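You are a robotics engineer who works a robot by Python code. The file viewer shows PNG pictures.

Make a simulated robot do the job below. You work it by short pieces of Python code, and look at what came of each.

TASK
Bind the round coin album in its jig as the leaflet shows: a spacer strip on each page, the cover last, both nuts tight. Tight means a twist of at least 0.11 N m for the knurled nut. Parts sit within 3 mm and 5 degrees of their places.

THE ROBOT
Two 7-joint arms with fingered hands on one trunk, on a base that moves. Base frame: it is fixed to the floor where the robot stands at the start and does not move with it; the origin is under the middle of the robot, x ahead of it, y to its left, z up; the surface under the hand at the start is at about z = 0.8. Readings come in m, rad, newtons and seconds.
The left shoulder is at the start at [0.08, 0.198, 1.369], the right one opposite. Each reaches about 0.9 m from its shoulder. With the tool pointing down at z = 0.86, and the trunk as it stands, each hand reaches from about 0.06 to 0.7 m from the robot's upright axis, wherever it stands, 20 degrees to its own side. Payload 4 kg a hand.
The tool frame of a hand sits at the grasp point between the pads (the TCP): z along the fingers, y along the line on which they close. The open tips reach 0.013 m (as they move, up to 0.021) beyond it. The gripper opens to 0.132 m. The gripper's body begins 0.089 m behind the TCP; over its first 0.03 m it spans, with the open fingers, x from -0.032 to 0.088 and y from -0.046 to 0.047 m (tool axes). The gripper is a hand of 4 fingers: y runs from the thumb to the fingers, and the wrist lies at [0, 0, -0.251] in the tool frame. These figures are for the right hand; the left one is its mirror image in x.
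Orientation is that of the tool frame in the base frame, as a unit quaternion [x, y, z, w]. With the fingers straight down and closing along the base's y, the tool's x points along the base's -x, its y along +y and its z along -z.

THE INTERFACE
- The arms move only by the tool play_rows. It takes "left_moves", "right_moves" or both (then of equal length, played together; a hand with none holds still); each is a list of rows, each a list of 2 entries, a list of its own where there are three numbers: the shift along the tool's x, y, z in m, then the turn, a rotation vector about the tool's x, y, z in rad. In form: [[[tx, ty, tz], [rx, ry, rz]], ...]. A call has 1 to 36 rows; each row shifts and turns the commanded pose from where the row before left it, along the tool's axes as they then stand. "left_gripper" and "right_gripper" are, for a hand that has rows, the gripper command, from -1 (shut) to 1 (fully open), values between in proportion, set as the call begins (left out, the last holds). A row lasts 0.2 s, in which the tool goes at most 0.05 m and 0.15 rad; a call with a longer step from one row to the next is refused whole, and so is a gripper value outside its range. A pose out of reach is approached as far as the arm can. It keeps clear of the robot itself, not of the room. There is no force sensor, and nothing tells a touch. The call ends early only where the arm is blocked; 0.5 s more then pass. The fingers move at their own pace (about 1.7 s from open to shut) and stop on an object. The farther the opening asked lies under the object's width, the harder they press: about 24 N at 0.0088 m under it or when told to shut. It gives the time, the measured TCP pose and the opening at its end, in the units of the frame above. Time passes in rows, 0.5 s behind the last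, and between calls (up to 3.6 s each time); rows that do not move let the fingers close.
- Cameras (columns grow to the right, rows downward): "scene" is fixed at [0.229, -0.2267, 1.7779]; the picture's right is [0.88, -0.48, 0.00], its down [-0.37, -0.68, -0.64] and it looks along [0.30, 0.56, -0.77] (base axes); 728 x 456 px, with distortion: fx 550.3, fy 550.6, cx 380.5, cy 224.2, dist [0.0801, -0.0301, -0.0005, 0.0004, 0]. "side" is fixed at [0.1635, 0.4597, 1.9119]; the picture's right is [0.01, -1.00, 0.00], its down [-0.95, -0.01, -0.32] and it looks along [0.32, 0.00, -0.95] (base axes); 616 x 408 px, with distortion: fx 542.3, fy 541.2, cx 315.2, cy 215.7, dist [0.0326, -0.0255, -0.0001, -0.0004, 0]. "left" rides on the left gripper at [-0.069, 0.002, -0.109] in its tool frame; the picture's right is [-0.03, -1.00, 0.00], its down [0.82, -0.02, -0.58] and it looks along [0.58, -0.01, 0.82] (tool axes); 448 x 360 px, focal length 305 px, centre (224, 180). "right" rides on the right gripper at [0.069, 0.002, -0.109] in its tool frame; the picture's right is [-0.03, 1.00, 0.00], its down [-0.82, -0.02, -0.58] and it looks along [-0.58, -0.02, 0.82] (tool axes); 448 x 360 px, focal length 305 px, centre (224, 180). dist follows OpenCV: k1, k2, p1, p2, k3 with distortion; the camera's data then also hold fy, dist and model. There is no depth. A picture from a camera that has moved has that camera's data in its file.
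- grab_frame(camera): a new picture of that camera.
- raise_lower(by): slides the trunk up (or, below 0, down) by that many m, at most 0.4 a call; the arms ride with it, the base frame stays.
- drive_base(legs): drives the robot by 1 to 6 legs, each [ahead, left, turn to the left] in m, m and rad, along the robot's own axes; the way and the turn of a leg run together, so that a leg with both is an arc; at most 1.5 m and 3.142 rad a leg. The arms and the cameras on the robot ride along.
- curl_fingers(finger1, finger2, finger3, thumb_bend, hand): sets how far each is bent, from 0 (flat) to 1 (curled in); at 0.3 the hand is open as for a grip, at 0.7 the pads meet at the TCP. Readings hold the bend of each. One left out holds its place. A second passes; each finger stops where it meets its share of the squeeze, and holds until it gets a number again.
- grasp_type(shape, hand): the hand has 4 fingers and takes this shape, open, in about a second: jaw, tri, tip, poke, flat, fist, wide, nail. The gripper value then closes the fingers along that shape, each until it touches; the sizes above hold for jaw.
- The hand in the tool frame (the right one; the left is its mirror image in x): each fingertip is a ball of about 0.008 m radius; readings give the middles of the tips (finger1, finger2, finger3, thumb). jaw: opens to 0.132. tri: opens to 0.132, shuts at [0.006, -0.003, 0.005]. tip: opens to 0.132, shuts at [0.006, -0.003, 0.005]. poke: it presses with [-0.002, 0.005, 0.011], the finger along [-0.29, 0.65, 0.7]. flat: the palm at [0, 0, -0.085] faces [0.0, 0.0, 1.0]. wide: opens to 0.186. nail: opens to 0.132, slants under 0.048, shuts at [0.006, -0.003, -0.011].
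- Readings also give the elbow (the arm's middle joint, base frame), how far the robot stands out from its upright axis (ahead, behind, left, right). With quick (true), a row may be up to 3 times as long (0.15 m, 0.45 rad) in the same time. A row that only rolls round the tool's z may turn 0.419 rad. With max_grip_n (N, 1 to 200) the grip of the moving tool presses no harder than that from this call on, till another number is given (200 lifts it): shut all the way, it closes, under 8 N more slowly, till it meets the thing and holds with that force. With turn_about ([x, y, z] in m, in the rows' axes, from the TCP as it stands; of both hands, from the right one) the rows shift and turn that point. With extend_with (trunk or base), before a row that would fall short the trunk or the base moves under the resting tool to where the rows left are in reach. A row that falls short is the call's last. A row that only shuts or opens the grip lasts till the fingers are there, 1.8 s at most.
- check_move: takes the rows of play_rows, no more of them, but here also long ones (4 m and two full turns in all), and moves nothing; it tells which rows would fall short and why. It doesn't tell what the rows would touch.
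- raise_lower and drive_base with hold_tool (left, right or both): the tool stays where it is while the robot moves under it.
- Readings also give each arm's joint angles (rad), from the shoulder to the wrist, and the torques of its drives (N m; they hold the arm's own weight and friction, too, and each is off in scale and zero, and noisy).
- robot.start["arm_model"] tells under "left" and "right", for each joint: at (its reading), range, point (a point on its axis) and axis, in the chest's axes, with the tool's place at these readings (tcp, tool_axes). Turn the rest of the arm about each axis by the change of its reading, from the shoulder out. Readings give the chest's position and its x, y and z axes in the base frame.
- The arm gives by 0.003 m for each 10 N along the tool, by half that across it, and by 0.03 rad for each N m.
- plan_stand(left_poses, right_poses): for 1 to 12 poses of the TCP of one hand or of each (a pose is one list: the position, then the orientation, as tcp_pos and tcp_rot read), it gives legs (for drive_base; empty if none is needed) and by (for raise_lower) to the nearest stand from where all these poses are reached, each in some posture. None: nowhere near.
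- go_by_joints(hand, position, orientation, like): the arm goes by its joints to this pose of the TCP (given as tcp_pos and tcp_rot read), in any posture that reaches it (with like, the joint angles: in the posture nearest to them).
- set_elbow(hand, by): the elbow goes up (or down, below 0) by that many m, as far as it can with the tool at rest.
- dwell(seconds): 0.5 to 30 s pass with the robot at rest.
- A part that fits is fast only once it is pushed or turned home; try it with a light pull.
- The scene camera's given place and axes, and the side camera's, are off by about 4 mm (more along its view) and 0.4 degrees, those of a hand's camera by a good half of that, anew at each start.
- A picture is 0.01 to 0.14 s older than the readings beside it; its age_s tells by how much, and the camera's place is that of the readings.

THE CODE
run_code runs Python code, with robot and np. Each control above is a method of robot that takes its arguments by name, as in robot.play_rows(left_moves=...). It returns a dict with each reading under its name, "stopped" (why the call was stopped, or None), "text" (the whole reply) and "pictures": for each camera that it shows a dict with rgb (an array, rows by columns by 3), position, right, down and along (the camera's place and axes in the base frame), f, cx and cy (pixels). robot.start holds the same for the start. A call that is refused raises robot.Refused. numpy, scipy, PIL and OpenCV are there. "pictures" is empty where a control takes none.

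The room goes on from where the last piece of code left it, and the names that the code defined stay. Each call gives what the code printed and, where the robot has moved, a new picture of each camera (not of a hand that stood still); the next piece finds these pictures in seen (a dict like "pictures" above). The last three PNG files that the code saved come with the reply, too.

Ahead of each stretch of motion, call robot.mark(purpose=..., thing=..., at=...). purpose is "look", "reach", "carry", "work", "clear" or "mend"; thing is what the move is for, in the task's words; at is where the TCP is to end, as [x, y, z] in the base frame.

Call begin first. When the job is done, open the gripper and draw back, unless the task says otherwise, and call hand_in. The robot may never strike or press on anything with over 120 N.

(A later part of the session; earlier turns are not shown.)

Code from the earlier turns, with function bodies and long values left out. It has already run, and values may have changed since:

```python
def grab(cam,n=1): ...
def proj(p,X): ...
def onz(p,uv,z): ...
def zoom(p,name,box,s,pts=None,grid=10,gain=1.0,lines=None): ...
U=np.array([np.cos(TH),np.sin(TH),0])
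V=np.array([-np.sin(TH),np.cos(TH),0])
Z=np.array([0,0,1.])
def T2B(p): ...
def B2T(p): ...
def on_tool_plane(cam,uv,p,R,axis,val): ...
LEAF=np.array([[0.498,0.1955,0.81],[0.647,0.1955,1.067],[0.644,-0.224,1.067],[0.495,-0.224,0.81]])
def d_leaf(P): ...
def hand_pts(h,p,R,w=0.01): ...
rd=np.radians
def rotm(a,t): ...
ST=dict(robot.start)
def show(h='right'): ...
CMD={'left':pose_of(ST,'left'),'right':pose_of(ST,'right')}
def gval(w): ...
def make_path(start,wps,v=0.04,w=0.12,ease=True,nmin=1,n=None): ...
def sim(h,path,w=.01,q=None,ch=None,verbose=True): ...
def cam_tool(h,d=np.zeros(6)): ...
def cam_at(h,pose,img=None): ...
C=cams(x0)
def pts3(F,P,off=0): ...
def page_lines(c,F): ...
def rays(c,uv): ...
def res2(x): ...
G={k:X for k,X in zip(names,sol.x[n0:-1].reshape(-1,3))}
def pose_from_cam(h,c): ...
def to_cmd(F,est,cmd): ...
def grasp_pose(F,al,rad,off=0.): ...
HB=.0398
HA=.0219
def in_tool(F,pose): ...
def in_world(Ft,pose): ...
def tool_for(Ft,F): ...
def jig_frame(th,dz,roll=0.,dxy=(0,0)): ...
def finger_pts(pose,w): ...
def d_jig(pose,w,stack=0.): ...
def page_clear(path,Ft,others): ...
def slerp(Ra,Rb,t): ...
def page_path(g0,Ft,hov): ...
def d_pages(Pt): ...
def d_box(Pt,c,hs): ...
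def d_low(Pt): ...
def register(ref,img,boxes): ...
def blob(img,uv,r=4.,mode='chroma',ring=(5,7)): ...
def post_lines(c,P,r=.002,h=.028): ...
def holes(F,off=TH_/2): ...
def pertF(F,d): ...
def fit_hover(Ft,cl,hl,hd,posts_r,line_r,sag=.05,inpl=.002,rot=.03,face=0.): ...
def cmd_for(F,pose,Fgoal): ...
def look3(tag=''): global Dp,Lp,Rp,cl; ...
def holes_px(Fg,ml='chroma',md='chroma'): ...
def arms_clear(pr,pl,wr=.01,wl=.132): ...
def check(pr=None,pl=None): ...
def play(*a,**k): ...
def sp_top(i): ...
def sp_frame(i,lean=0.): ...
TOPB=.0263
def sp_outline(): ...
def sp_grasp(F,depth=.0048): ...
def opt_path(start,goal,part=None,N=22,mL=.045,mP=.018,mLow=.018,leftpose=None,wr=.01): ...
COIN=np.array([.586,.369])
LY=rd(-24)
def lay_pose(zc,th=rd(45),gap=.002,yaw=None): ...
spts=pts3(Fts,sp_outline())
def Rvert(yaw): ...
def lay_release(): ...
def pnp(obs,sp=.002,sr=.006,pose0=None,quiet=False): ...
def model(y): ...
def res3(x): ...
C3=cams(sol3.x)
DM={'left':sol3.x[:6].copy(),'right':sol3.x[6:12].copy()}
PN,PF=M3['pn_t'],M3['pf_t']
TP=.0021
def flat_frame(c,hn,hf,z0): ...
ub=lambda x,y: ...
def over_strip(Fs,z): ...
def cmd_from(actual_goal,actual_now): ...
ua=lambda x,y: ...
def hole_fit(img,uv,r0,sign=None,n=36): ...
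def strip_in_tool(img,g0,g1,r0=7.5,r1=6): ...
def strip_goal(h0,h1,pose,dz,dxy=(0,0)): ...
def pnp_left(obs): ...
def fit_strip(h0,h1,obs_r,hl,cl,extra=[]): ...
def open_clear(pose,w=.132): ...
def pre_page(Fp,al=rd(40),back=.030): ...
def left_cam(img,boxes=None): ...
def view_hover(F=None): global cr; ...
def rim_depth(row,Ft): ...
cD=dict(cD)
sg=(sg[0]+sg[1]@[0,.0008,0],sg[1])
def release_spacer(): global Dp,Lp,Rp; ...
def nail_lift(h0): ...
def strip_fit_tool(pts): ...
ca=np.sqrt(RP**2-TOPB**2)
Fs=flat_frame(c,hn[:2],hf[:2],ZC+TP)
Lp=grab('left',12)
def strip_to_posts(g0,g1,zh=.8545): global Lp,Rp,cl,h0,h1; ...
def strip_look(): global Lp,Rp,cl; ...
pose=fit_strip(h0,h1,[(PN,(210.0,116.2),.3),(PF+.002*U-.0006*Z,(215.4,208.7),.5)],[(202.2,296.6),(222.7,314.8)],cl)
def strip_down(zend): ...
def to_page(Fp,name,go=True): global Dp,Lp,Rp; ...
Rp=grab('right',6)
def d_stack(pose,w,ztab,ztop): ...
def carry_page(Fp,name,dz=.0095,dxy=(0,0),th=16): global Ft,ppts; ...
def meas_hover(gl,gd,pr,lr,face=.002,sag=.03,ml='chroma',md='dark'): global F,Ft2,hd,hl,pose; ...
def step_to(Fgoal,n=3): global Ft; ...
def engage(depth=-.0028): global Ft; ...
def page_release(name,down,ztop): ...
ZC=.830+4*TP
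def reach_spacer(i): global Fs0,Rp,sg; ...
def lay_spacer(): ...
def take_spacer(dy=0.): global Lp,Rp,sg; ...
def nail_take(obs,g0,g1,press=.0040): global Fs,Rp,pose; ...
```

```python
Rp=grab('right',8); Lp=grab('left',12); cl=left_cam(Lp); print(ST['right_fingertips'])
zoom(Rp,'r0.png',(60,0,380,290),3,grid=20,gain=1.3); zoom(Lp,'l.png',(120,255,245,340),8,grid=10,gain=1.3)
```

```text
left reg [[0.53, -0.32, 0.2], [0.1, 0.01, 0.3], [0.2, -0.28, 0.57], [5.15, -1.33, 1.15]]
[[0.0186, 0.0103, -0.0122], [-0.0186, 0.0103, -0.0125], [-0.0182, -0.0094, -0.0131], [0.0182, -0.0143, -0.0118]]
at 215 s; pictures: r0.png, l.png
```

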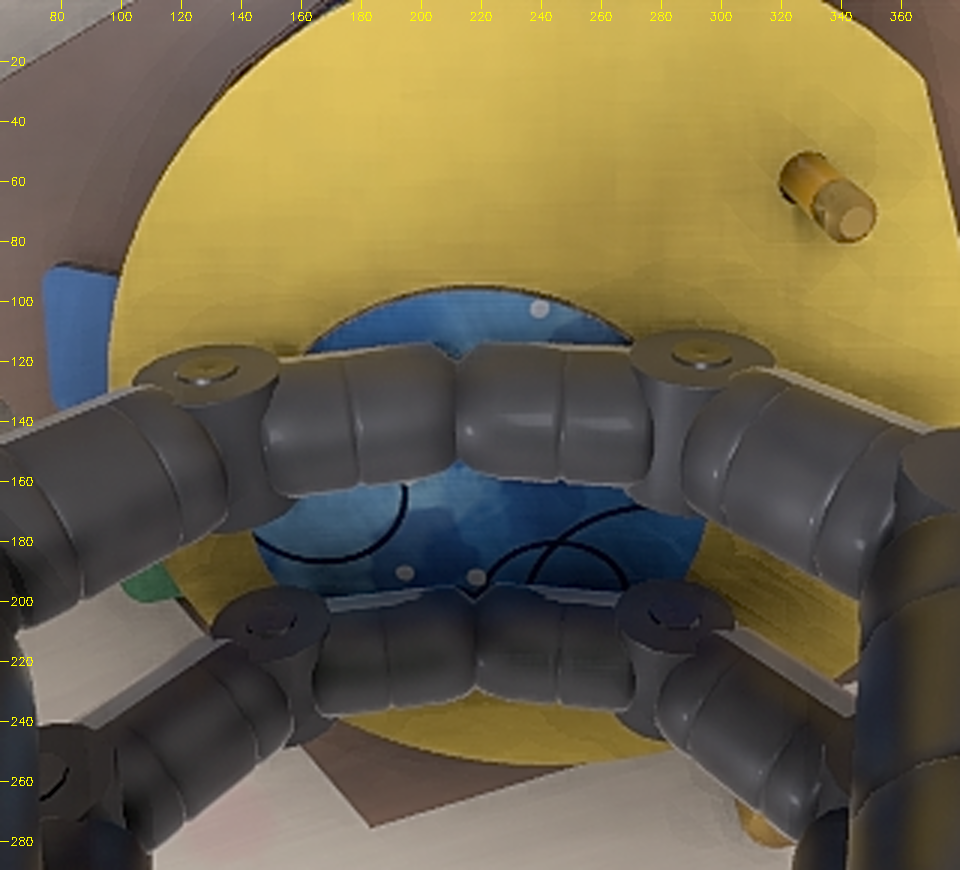

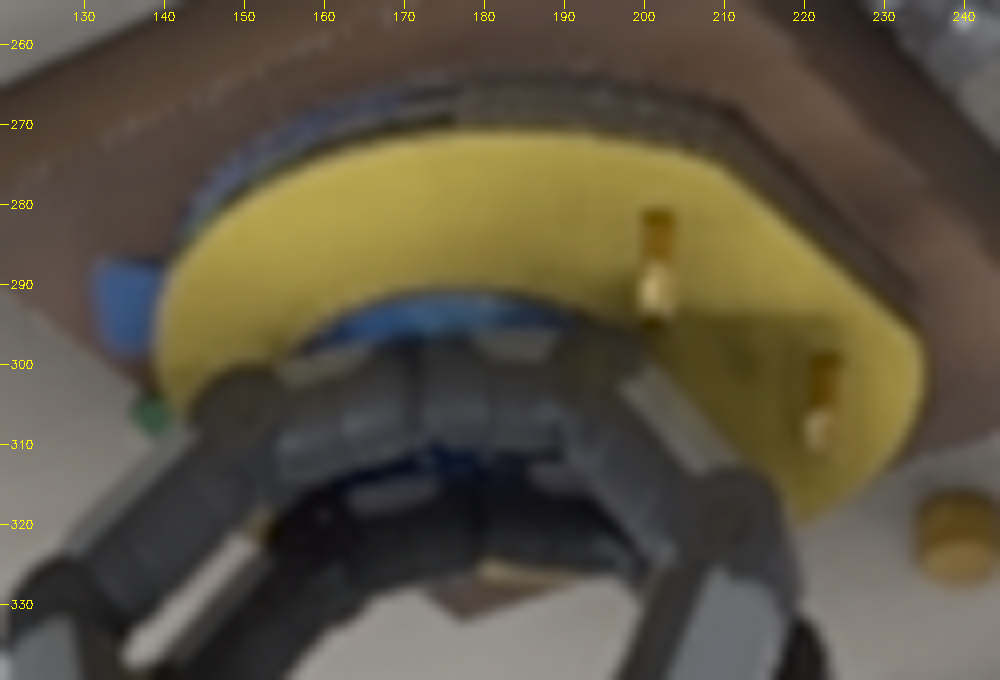

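```python
Dp=grab('side',8); Sp=grab('scene',8)
zoom(Dp,'d.png',(200,150,480,330),4,grid=20); zoom(Sp,'s.png',(200,150,460,380),4,grid=20); zoom(Lp,'l.png',(0,120,300,360),3.5,grid=20,gain=1.3)
```

```text
at 215 s; pictures: d.png, s.png, l.png
```

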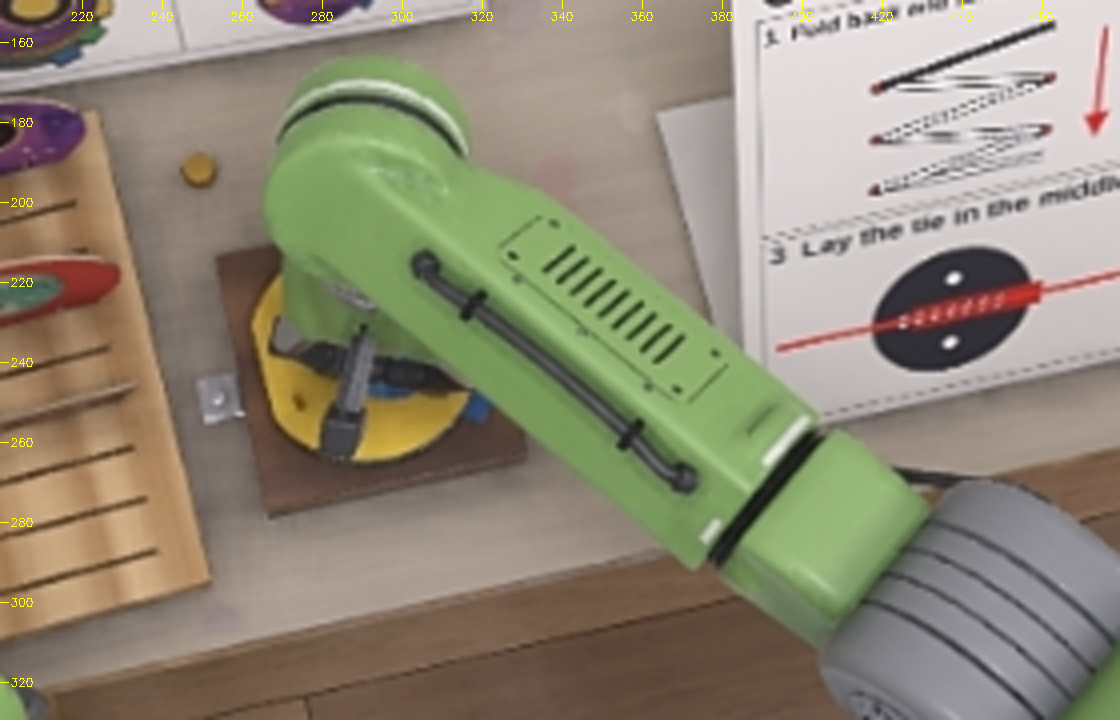

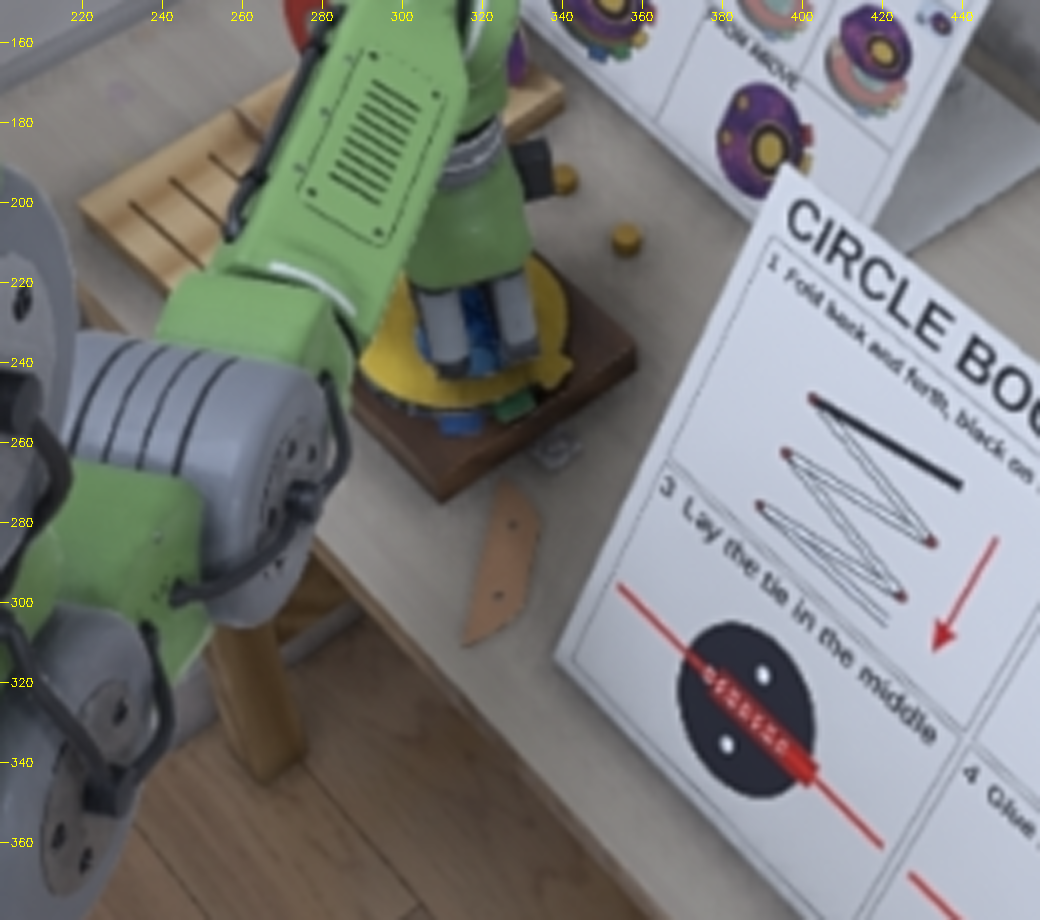

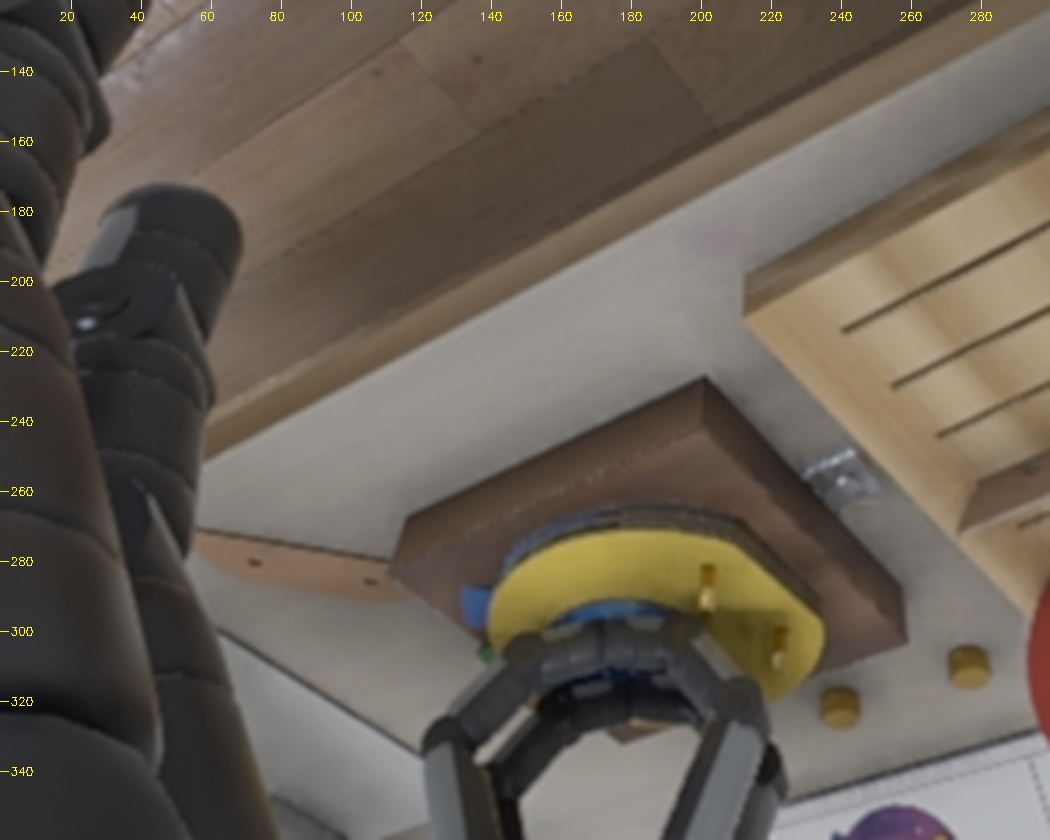

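```python
zoom(Sp,'s.png',(300,255,355,320),14,grid=5); zoom(Lp,'l.png',(50,255,125,305),14,grid=5,gain=1.3)
print(C.keys() if isinstance(C,dict) else type(C), C3.keys() if isinstance(C3,dict) else type(C3))
print(LEAF)
```

```text
dict_keys(['S', 'D', 'L1', 'L3', 'L4', 'L5', 'R7', 'R8', 'R11']) dict_keys(['S', 'D', 'L1', 'L3', 'L4', 'L5', 'R7', 'R8', 'R11', 'A1', 'R16'])
[[ 0.498   0.1955  0.81  ]
 [ 0.647   0.1955  1.067 ]
 [ 0.644  -0.224   1.067 ]
 [ 0.495  -0.224   0.81  ]]
at 215 s; pictures: s.png, l.png
```

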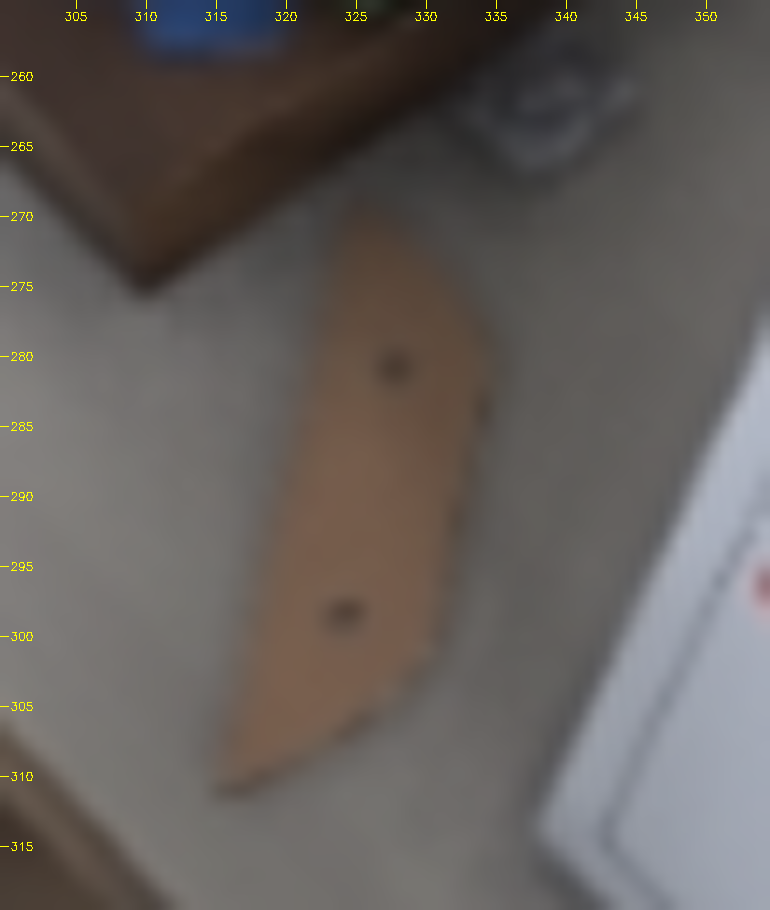

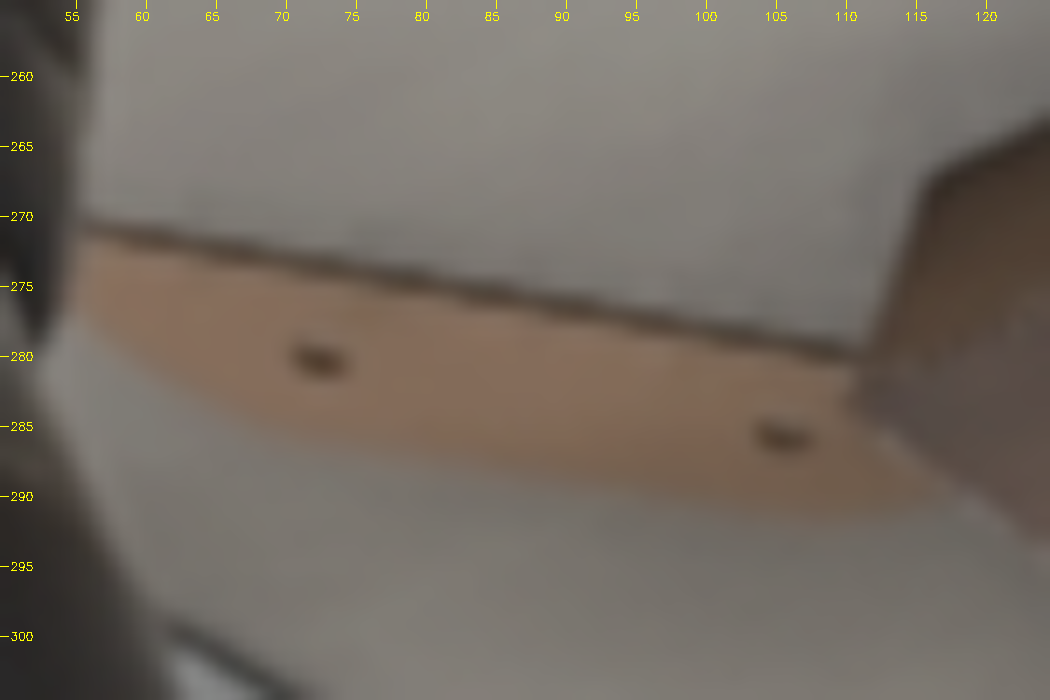

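```python
cS=C3['S']
for nm,c_,a,b in(('scene',cS,(327.7,280.8),(324.2,298.4)),('left',cl,(105.5,285.6),(72.4,280.0))):
    A_,B_=onz(c_,a,.8021),onz(c_,b,.8021); print(nm,B2T(A_),B2T(B_),np.linalg.norm(A_-B_))
print('jig nr bottom scene',proj(cS,G['j_nr']*[1,1,0]+[0,0,.8]), 'edge',B2T(onz(cS,(299.5,306),.8)),B2T(onz(cS,(312,319.5),.8)),'leaf',B2T(onz(cS,(338,314),.808)))
A_,B_=onz(cS,(327.7,280.8),.8021),onz(cS,(324.2,298.4),.8021)
a=(A_-B_)/np.linalg.norm(A_-B_); s=np.cross(a,Z); print(B2T(a),B2T(s))
Fs=((A_+B_)/2-HB*s-[0,0,TP/2],np.array([a,Z,s]).T)
g=over_strip(Fs,.797); print(B2T(g[0]),B2T(g[1][:,0]),B2T(g[1][:,1]))
g2=(g[0],g[1]@np.diag([-1,-1,1]))
for q in(g,g2):
    H,r_=hand_pts('right',*q,.05); Ht=B2T(H)
    print('leaf',np.round((d_leaf(H)-r_).min(),3),'jig',np.round((d_box(Ht,[.5866,.3806,.8125],[.07,.07,.0125])-r_).min(),3))
    pa=make_path(CMD['right'],[(CMD['right'][0]+[0,0,.04],CMD['right'][1]),(q[0]+[0,0,.07],q[1]),q],v=.04,w=.14); check(pa[:36]); sim('right',pa)
```

```text
scene [0.5354 0.2769 0.8021] [0.5023 0.2478 0.8021] 0.044105403070821336
left [0.5356 0.274  0.8021] [0.5019 0.245  0.8021] 0.044522716665626974
jig nr bottom scene [[310.6658 276.2314]] edge [0.454  0.2692 0.8   ] [0.4534 0.2267 0.8   ] leaf [0.4976 0.1968 0.808 ]
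[ 0.7505  0.6608 -0.    ] [ 0.6608 -0.7505  0.    ]
[0.5189 0.2623 0.797 ] [ 0.7505  0.6608 -0.    ] [ 0.6608 -0.7505  0.    ]
leaf 0.017 jig 0.002
every row is in reach
right rows 18 ik err 0.0002 leaflet clr 0.016 q end [-0.13 -0.63  1.33  0.72  0.52 -1.71  1.85] qmin [-0.28 -0.75  1.06  0.65  0.52 -2.02  0.13] qmax [-0.13 -0.11  1.54  0.8   0.66 -1.71  1.94]
leaf 0.017 jig 0.002
every row is in reach
right rows 12 ik err 0.0001 leaflet clr 0.016 q end [-0.13 -0.48  0.94  1.11  0.62 -1.91 -1.2 ] qmin [-0.28 -0.58  0.94  0.67  0.62 -2.15 -1.2 ] qmax [-0.13 -0.11  1.18  1.17  0.74 -1.91  0.13]
at 215 s; pictures: scene, right, side
```

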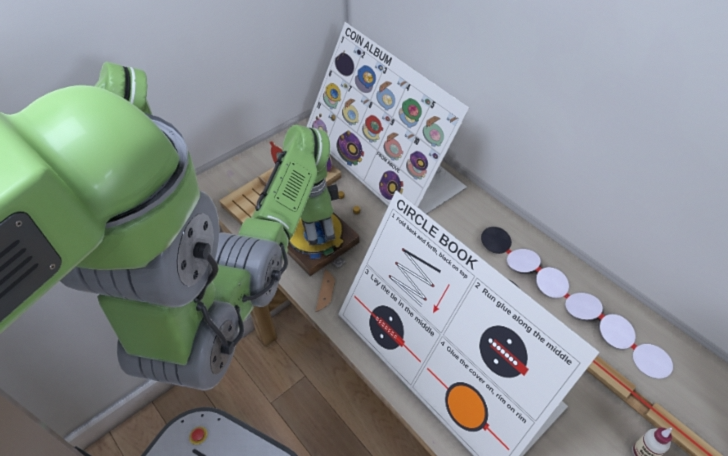

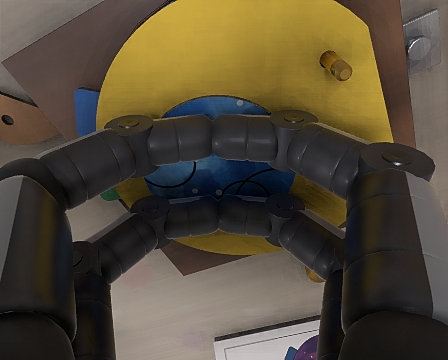

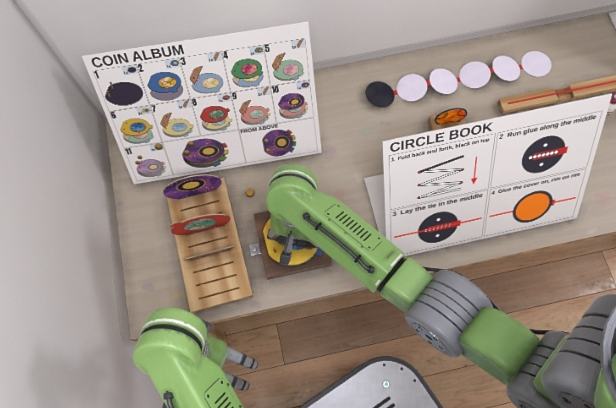

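```python
ct=cam_tool('right',DM['right']); Pl=lambda uv,x:on_tool_plane(ct,uv,np.zeros(3),np.eye(3),0,x)
for nm,uv in(('d36',(358.6,121.4)),('d21',(332,119)),('m21',(440,163)),('d0',(289,118.5)),('m0',(393,155.5)),('d0 -y',(127,123.5))): print(nm,Pl(uv,.0285))
for nm,uv in(('far d36',(336.5,209)),('far d21',(315.5,207.5)),('far d0',(282.5,204))): print(nm,Pl(uv,-.0075))
Dp=grab('side',8); zoom(Dp,'d.png',(330,150,420,280),8,grid=10,lines=[proj(cD,T2B(LEAF[[0,1]]))])
zoom(Sp,'s.png',(320,170,420,340),6,grid=10,lines=[proj(cS,T2B(LEAF[[3,0,1,2]]))])
print(B2T(onz(cl,(62,299.5),.802)),B2T(onz(cl,(120,335),.802)),B2T(onz(cD,(363.5,178),.802)),B2T(onz(cD,(378,232),.802)))
```

```text
d36 [ 0.0285  0.0447 -0.0237]
d21 [ 0.0285  0.0372 -0.0216]
m21 [ 0.0285  0.0554 -0.0481]
d0 [ 0.0285  0.024  -0.0206]
m0 [ 0.0285  0.046  -0.0442]
d0 -y [ 0.0285 -0.0268 -0.022 ]
far d36 [-0.0075  0.0451 -0.0226]
far d21 [-0.0075  0.0375 -0.0216]
far d0 [-0.0075  0.0254 -0.0192]
Traceback (most recent call last):
  File "code137", line 4, in <module>
    Dp=grab('side',8); zoom(Dp,'d.png',(330,150,420,280),8,grid=10,lines=[proj(cD,T2B(LEAF[[0,1]]))])
                                                                                  ~~~^^^^^^^^^^^^^
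  File "code5", line 42, in T2B
    def T2B(p): return RT@np.array(p,float)
                       ~~^~~~~~~~~~~~~~~~~~
ValueError: matmul: Input operand 1 has a mismatch in its core dimension 0, with gufunc signature (n?,k),(k,m?)->(n?,m?) (size 2 is different from 3)
at 215 s; pictures: none, as the robot has not moved
```

```python
LB=np.array([T2B(q) for q in LEAF])
zoom(Dp,'d.png',(330,130,420,280),7,grid=10,lines=[proj(cD,LB[[0,1]])])
zoom(Sp,'s.png',(320,170,420,340),6,grid=10,lines=[proj(cS,LB[[3,0,1,2]])])
zoom(Lp,'l.png',(30,260,150,360),8,grid=10,gain=1.3,lines=[proj(cl,np.linspace(LB[0],LB[0]+.3*(LB[1]-LB[0]),5))])
print(B2T(onz(cl,(62,299.5),.802)),B2T(onz(cl,(120,335),.802)),B2T(onz(cD,(363.5,178),.802)),B2T(onz(cD,(378,232),.802)))
```

```text
[0.5246 0.1967 0.802 ] [0.6429 0.1978 0.802 ] [0.6904 0.1957 0.802 ] [0.5624 0.1981 0.802 ]
at 215 s; pictures: d.png, s.png, l.png
```

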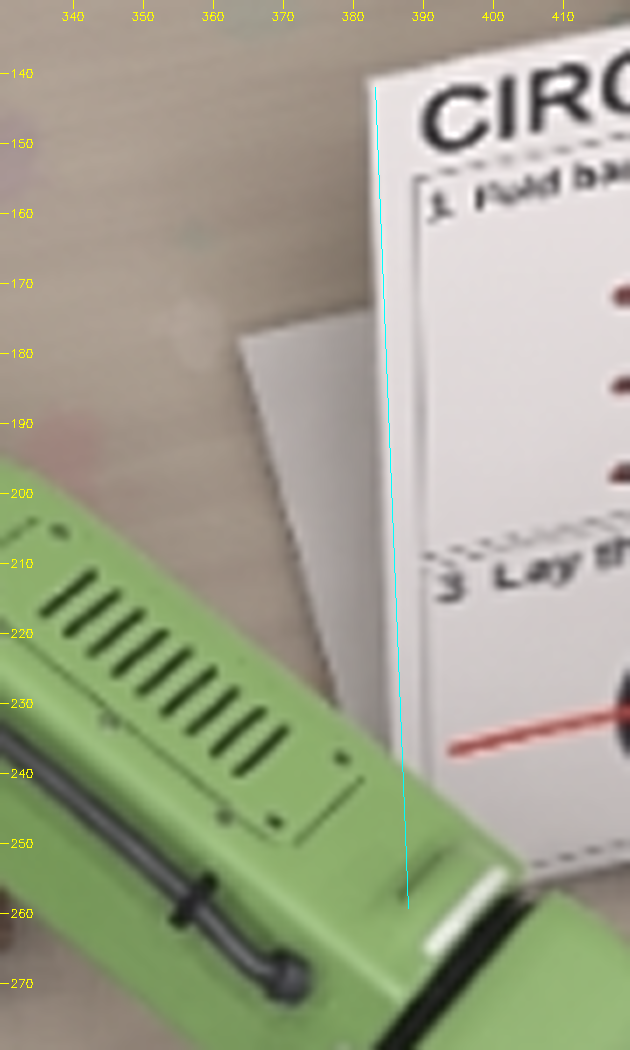

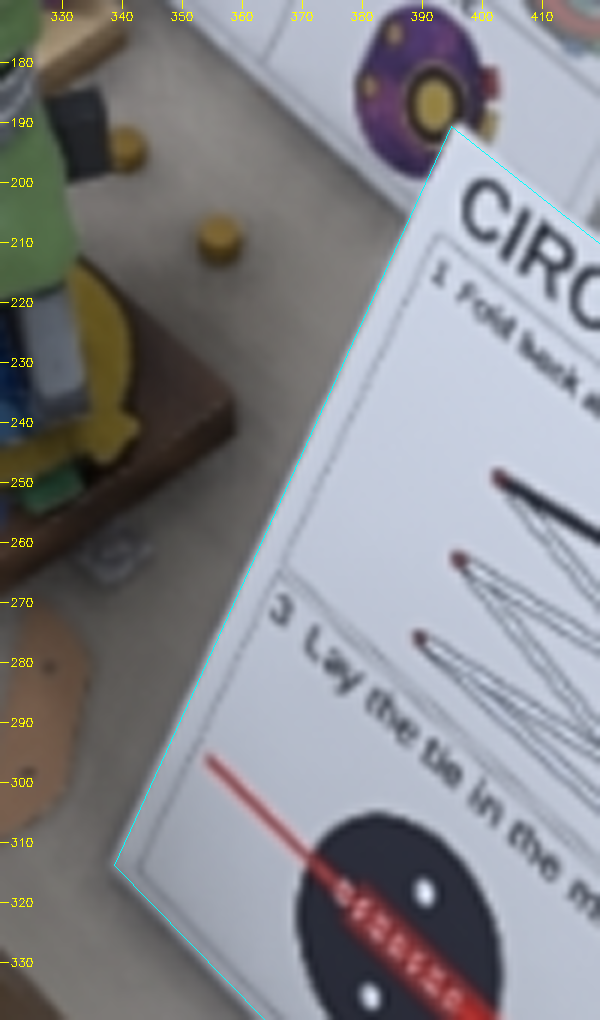

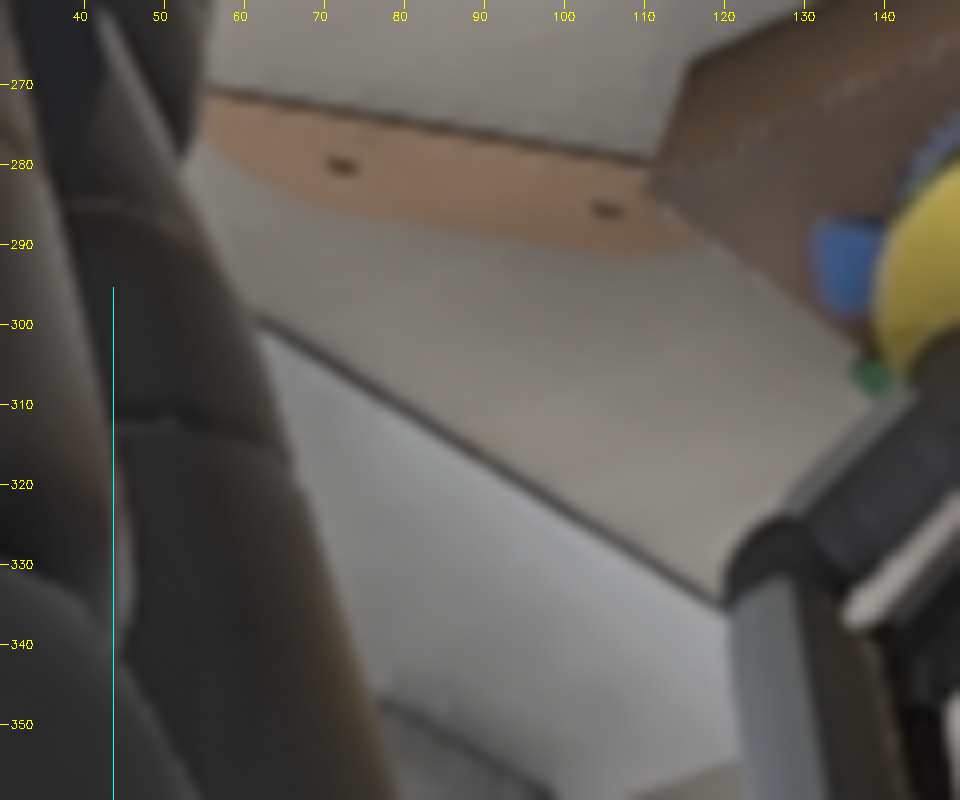

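```python
LEAF[:2,1]=.197
def nail_pts(pose,w):
    p,R=pose; out=[];rad=[]
    for x in(-.018,.018):
        for sy in(-1,1):
            J=[(w/2+.008,-.0108,.008),(w/2+.027,-.0228,.0095),(.046+.45*w,-.051,.0115),(.033,-.088,.012)]
            for (y0,z0,r0),(y1,z1,r1) in zip(J[:-1],J[1:]):
                for t in np.linspace(0,1,6): out.append([x,sy*(y0+(y1-y0)*t),z0+(z1-z0)*t]);rad.append(r0+(r1-r0)*t)
            for dx in(-.004,.004):
                for y0,z0,r0 in J[1:3]: out.append([x+dx,sy*y0,z0]); rad.append(r0)
    for x in(-.025,.025):
        for y in(-.036,.036):
            for z in(-.098,-.125): out.append([x,y,z]); rad.append(.012)
    out+=[[.076,0,-.117],[0,0,-.16],[0,0,-.2],[0,0,-.251]];rad+=[.02,.04,.044,.055]
    return np.array(out)@R.T+p,np.array(rad)
def nail_clear(q,w):
    H,r_=nail_pts(q,w); Ht=B2T(H)
    dj=np.minimum(d_box(Ht,[.5866,.3808,.8121],[.0698,.0698,.0121]),np.hypot(np.maximum(np.linalg.norm(Ht[:,:2]-[.586,.3818],axis=1)-.07,0),np.maximum(Ht[:,2]-ZC,0)))
    return float((d_leaf(H)-r_).min()-.002),float((dj-r_).min())
mid=T2B([.5187,.2612,.797])
def Rt(psi): return np.array([T2B([np.cos(psi),np.sin(psi),0]),T2B([np.sin(psi),-np.cos(psi),0]),-Z]).T
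for psi in(41,46,50):
    for dx in(0,.003):
        R=Rt(rd(psi)); p=mid+dx*R[:,0]; print(psi,dx,[np.round(nail_clear((p+[0,0,h]-l*R[:,1],R),.036),4).tolist() for h,l in((0,0),(.005,0),(.012,.004),(.025,.013),(.04,.022),(.055,.028))])
```

```text
41 0 [[0.0028, 0.0016], [0.0017, 0.0016], [-0.0006, 0.0047], [-0.0009, 0.0078], [0.0097, 0.0206], [0.0202, 0.0354]]
41 0.003 [[0.0055, -0.0007], [0.0043, -0.0007], [0.0021, 0.0017], [0.0012, 0.0054], [0.0105, 0.0193], [0.0203, 0.0345]]
46 0 [[0.0065, 0.0059], [0.0051, 0.0059], [0.0042, 0.008], [0.0012, 0.0109], [0.009, 0.0232], [0.0186, 0.0377]]
46 0.003 [[0.0093, 0.0036], [0.0078, 0.0036], [0.0068, 0.005], [0.0038, 0.0083], [0.0104, 0.0217], [0.0193, 0.0366]]
50 0 [[0.0091, 0.0094], [0.0081, 0.0094], [0.0077, 0.0106], [0.0036, 0.0135], [0.0091, 0.0256], [0.0178, 0.0396]]
50 0.003 [[0.0118, 0.0071], [0.0109, 0.0071], [0.0104, 0.0076], [0.0064, 0.0109], [0.0109, 0.024], [0.0188, 0.0385]]
at 215 s; pictures: none, as the robot has not moved
```

```python
Rf=Rt(rd(50)); pf=mid+.002*Rf[:,0]; pre=(pf+[0,0,.062]-.030*Rf[:,1],Rf)
p,R=CMD['right']
pa=[(p+[0,0,.006],R),(p+[0,0,.018],R)]
pa+=make_path(pa[-1],[(T2B([.575,.36,.868]),slerp(R,Rf,.25)),(T2B([.53,.315,.868]),slerp(R,Rf,.8)),pre],v=.025,w=.14)
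print(len(pa),np.round([nail_clear(q,.036) for q in pa],3).tolist()); m=arms_clear(pa,[CMD['left']])
if check(pa) and min(min(nail_clear(q,.036)) for q in pa[1:])>.008:
    robot.mark(purpose='mend',thing='spacer strip',at=pf.tolist())
    play(right=pa,rg=gval(.036),max_grip_n=30); show(); print(ST['right_fingertips'])
    Rp=grab('right',8); Lp=grab('left',12); cl=left_cam(Lp); c=cam_at('right',CMD['right'])
    zoom(Rp,'r.png',(0,0,448,360),2.5,grid=20,gain=1.2,lines=[proj(c,pts3(Fs,sp_outline(),.001))],pts=proj(c,[G['j_nr'],G['j_nr']*[1,1,0]+[0,0,.8],*holes(Fs)]))
    zoom(Lp,'l.png',(120,255,245,340),8,grid=10,gain=1.3,pts=proj(cl,[PN,PF]))
```

```text
17 [[0.098, 0.005], [0.096, 0.017], [0.095, 0.02], [0.093, 0.026], [0.093, 0.03], [0.095, 0.032], [0.098, 0.032], [0.102, 0.032], [0.106, 0.032], [0.107, 0.032], [0.1, 0.032], [0.089, 0.032], [0.078, 0.032], [0.06, 0.032], [0.042, 0.033], [0.026, 0.042], [0.022, 0.046]]
right rows 17 ik err 0.0002 leaflet clr 0.046 q end [-0.22 -0.79  1.53  0.82  0.61 -1.9   1.87] qmin [-0.28 -0.79  1.    0.65  0.61 -1.99  0.1 ] qmax [-0.22 -0.08  1.53  0.82  0.65 -1.9   1.87]
arm to arm 0.166 left q [-0.03 -0.89  1.5   1.29  2.2   2.44 -0.27]
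every row is in reach
right n 17 err mm [ 0.6 -1.9  0.8] mrad [ 7. -8.  0.] w 0.0352 q [-0.208, -0.806, 1.529, 0.855, 0.616, -1.908, 1.864] t 218.5
right t 218.5 tcp [0.4977 0.2801 0.8598] z [ 0.008  0.007 -1.   ] x [0.643 0.766 0.011] w 0.0352 q [-0.208, -0.806, 1.529, 0.855, 0.616, -1.908, 1.864]
[[0.0179, 0.0257, -0.0098], [-0.0185, 0.026, -0.0106], [-0.0191, -0.0256, -0.0095], [0.019, -0.0252, -0.0101]]
left reg [[0.83, -0.45, 0.2], [0.25, -0.06, 0.31], [0.43, -0.53, 0.65], [0.73, -0.04, 1.11]]
at 218 s; pictures: scene, right, side, r.png, l.png
```

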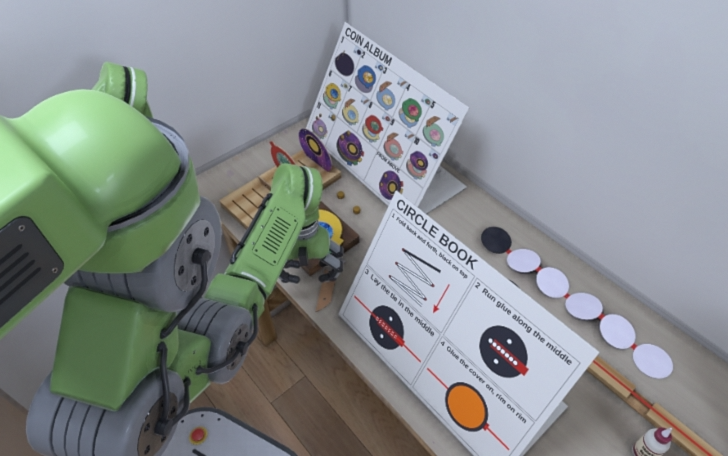

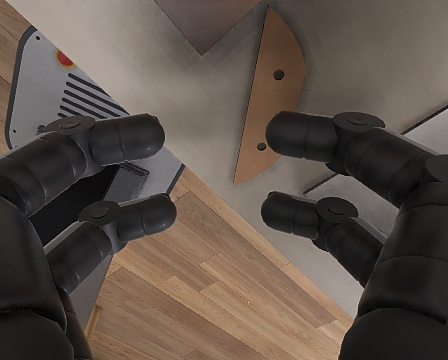

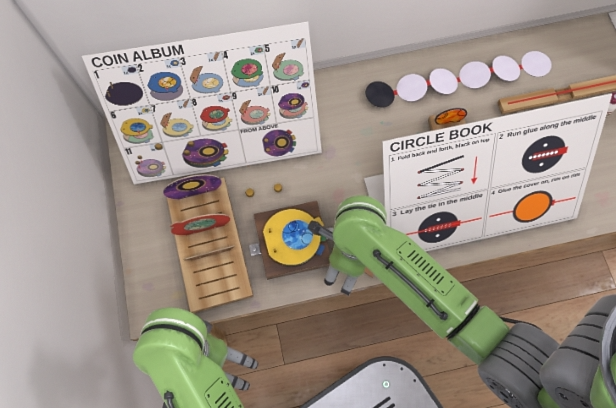

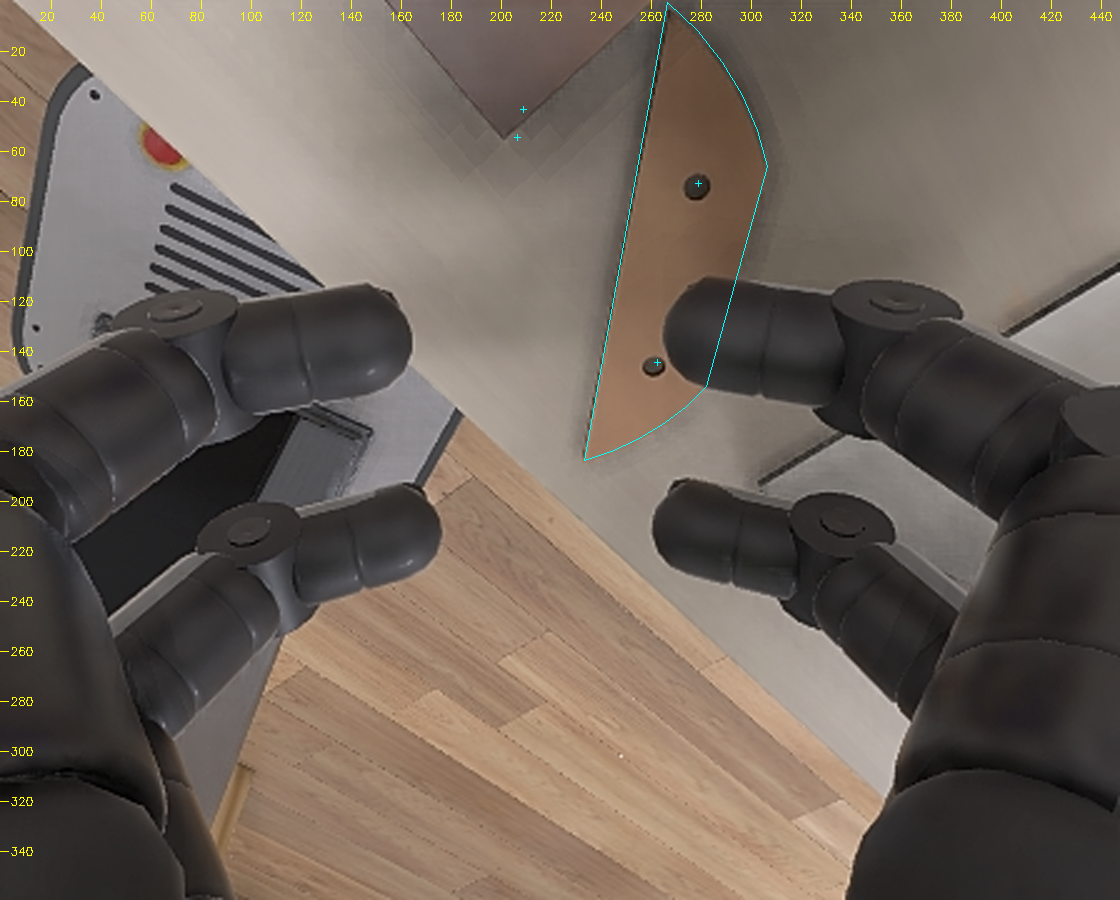

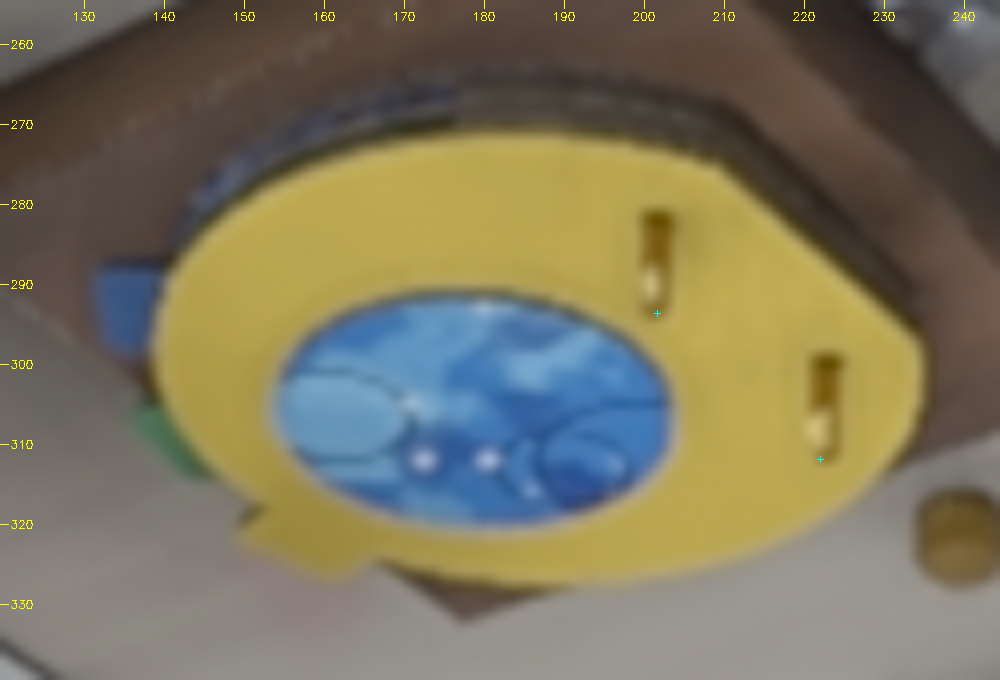

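```python
hn=hole_fit(Rp,(278.2,73.8),5.2); hf=hole_fit(Rp,(261,145.6),4.2)
pose=pnp([(G['j_nr'],(201,55))],sp=.002,sr=.005)
c=cam_at('right',pose); print('leaf foot',B2T(onz(c,(303,194),.8)),B2T(onz(c,(447,105),.801)))
Fs=flat_frame(c,hn[:2],hf[:2],.8021)
mid=np.r_[holes(Fs,0).mean(0)[:2],.797]
for psi in(50,52):
  for dx in(.002,.004):
    R=Rt(rd(psi)); p=mid+dx*R[:,0]; print(psi,dx,[np.round(nail_clear((p+[0,0,h]-l*R[:,1],R),.036),4).tolist() for h,l in((0,0),(.005,0),(.012,.006),(.025,.018),(.04,.026))])
print(B2T(Fs[1][:,0]),B2T(pose[1][:,2]))
```

```text
pnp mm [ 1.9 -1.5 -0.2] mrad [-0. -0. -1.] res px [ 0.1 -0. ]
leaf foot [0.5014 0.1954 0.8   ] [0.599  0.1966 0.801 ]
top z by holes 0.8037, expected 0.8021 mid [0.5198 0.2607 0.8029] yaw -139.4
50 0.002 [[0.0108, 0.0068], [0.01, 0.0068], [0.0099, 0.0083], [0.0072, 0.0129], [0.0127, 0.0257]]
50 0.004 [[0.0127, 0.0053], [0.0118, 0.0053], [0.0117, 0.0063], [0.009, 0.0113], [0.0139, 0.0247]]
52 0.002 [[0.0121, 0.0085], [0.0112, 0.0085], [0.0114, 0.0096], [0.0083, 0.0144], [0.0129, 0.0269]]
52 0.004 [[0.0131, 0.0071], [0.013, 0.0071], [0.0132, 0.0076], [0.0102, 0.0129], [0.0142, 0.026]]
[0.7587 0.6514 0.    ] [ 0.0004 -0.0004 -1.    ]
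at 218 s; pictures: none, as the robot has not moved
```

```python
g=(mid+.002*Rf[:,0],Rf); gc=cmd_from(g,pose); Rg=rotm(V,.005)@rotm(U,-.004)@CMD['right'][1]
pg=np.r_[gc[0][:2],.7960]; y_=Rf[:,1]
wp=[(pg+[0,0,h]-l*y_,Rg) for h,l in((.045,.027),(.027,.018),(.013,.006),(.007,.0005))]
pa=make_path(CMD['right'],wp,v=.011)+[(pg+[0,0,h],Rg) for h in(.004,.0015,0)]
print(len(pa),np.round([nail_clear((q[0]+pose[0]-CMD['right'][0],q[1]),.036) for q in pa],4).min(0))
if check(pa):
    play(right=pa); show(); print(ST['right_fingertips'])
    Rp=grab('right',6); zoom(Rp,'r0.png',(40,0,400,290),3,grid=20,gain=1.3)
```

```text
10 [0.0074 0.0067]
every row is in reach
right n 10 err mm [2.8 0.  1.1] mrad [ 1. -4.  0.] w 0.0359 q [-0.127, -0.628, 1.33, 0.759, 0.543, -1.759, 1.714] t 220.7
right t 220.7 tcp [0.522  0.2637 0.7971] z [-0.001 -0.003 -1.   ] x [ 0.643  0.766 -0.003] w 0.0359 q [-0.127, -0.628, 1.33, 0.759, 0.543, -1.759, 1.714]
[[0.0181, 0.0261, -0.0109], [-0.0181, 0.0259, -0.0112], [-0.0188, -0.026, -0.0114], [0.0173, -0.0259, -0.0122]]
at 221 s; pictures: scene, right, side, r0.png
```

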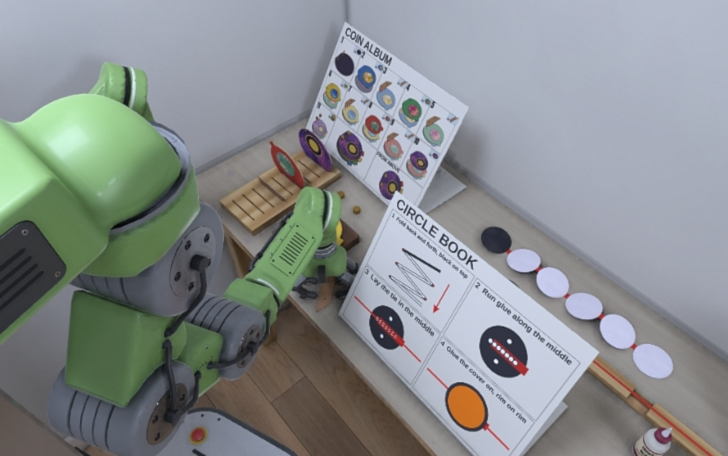

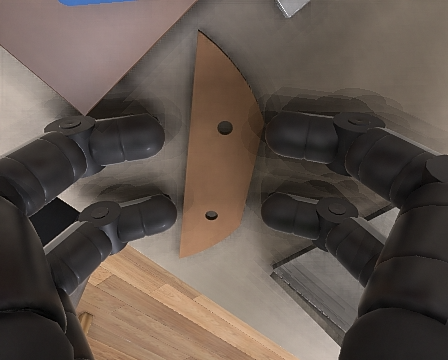

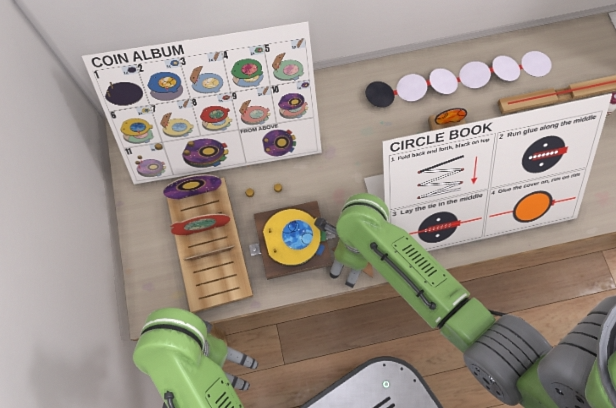

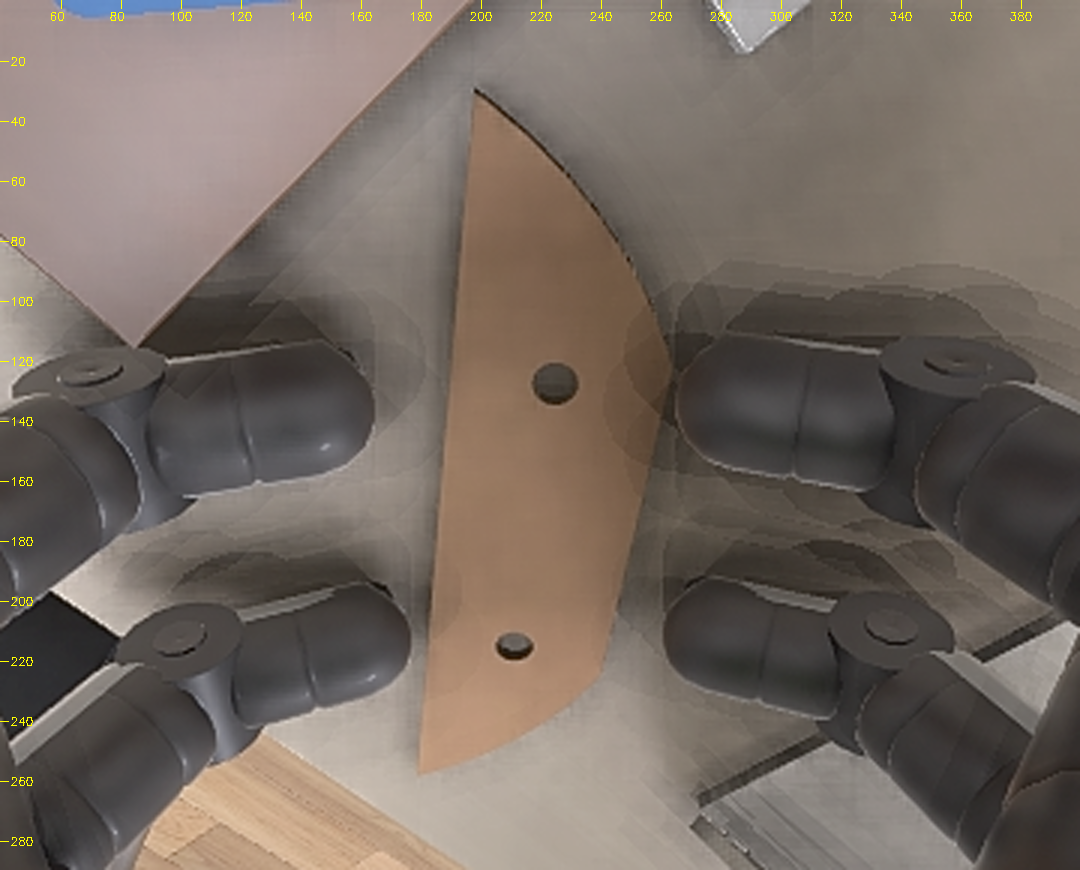

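```python
h0,h1=strip_in_tool(Rp,(224.7,127.5),(211,215))
strip_fit_tool([((HA,HB),tuple(hole_fit(Rp,(224.7,127.5),7.5)[:2])),((-HA,HB),tuple(hole_fit(Rp,(211,215),6)[:2])),((ca,TOPB),(197.4,29.6)),((-ca,TOPB),(179.2,257.3))])
print('success2'); strip_fit_tool([((HA,HB),(211.4,120.34)),((-HA,HB),(216.12,211.11)),((ca,TOPB),(164.8,25.8)),((-ca,TOPB),(192.6,258.2))])
print(ST['right_joint torques'])
zoom(Rp,'r0.png',(135,100,185,140),18,grid=5,gain=1.8); zoom(Rp,'r1.png',(250,100,300,140),18,grid=5,gain=1.8)
```

```text
holes px [224.59 127.45   7.63   7.  ] [210.97 214.99   6.22   4.58] in tool [ 0.019   0.0036 -0.006 ] [-0.0243 -0.0035 -0.006 ]
[ -3.41   0.21  -4.62 161.69] [ 0.5  0.2  0.7 -0.8 -0.4  0.1 -0.8  0.4]
success2
[-0.56 -1.05 -5.11  1.5 ] [ 0.7  0.4  0.1 -0.6 -0.5  0.  -0.4  0.1]
[-0.45, 5.75, 10.43, 7.5, -0.02, 0.18, 0.03]
at 221 s; pictures: r0.png, r1.png
```

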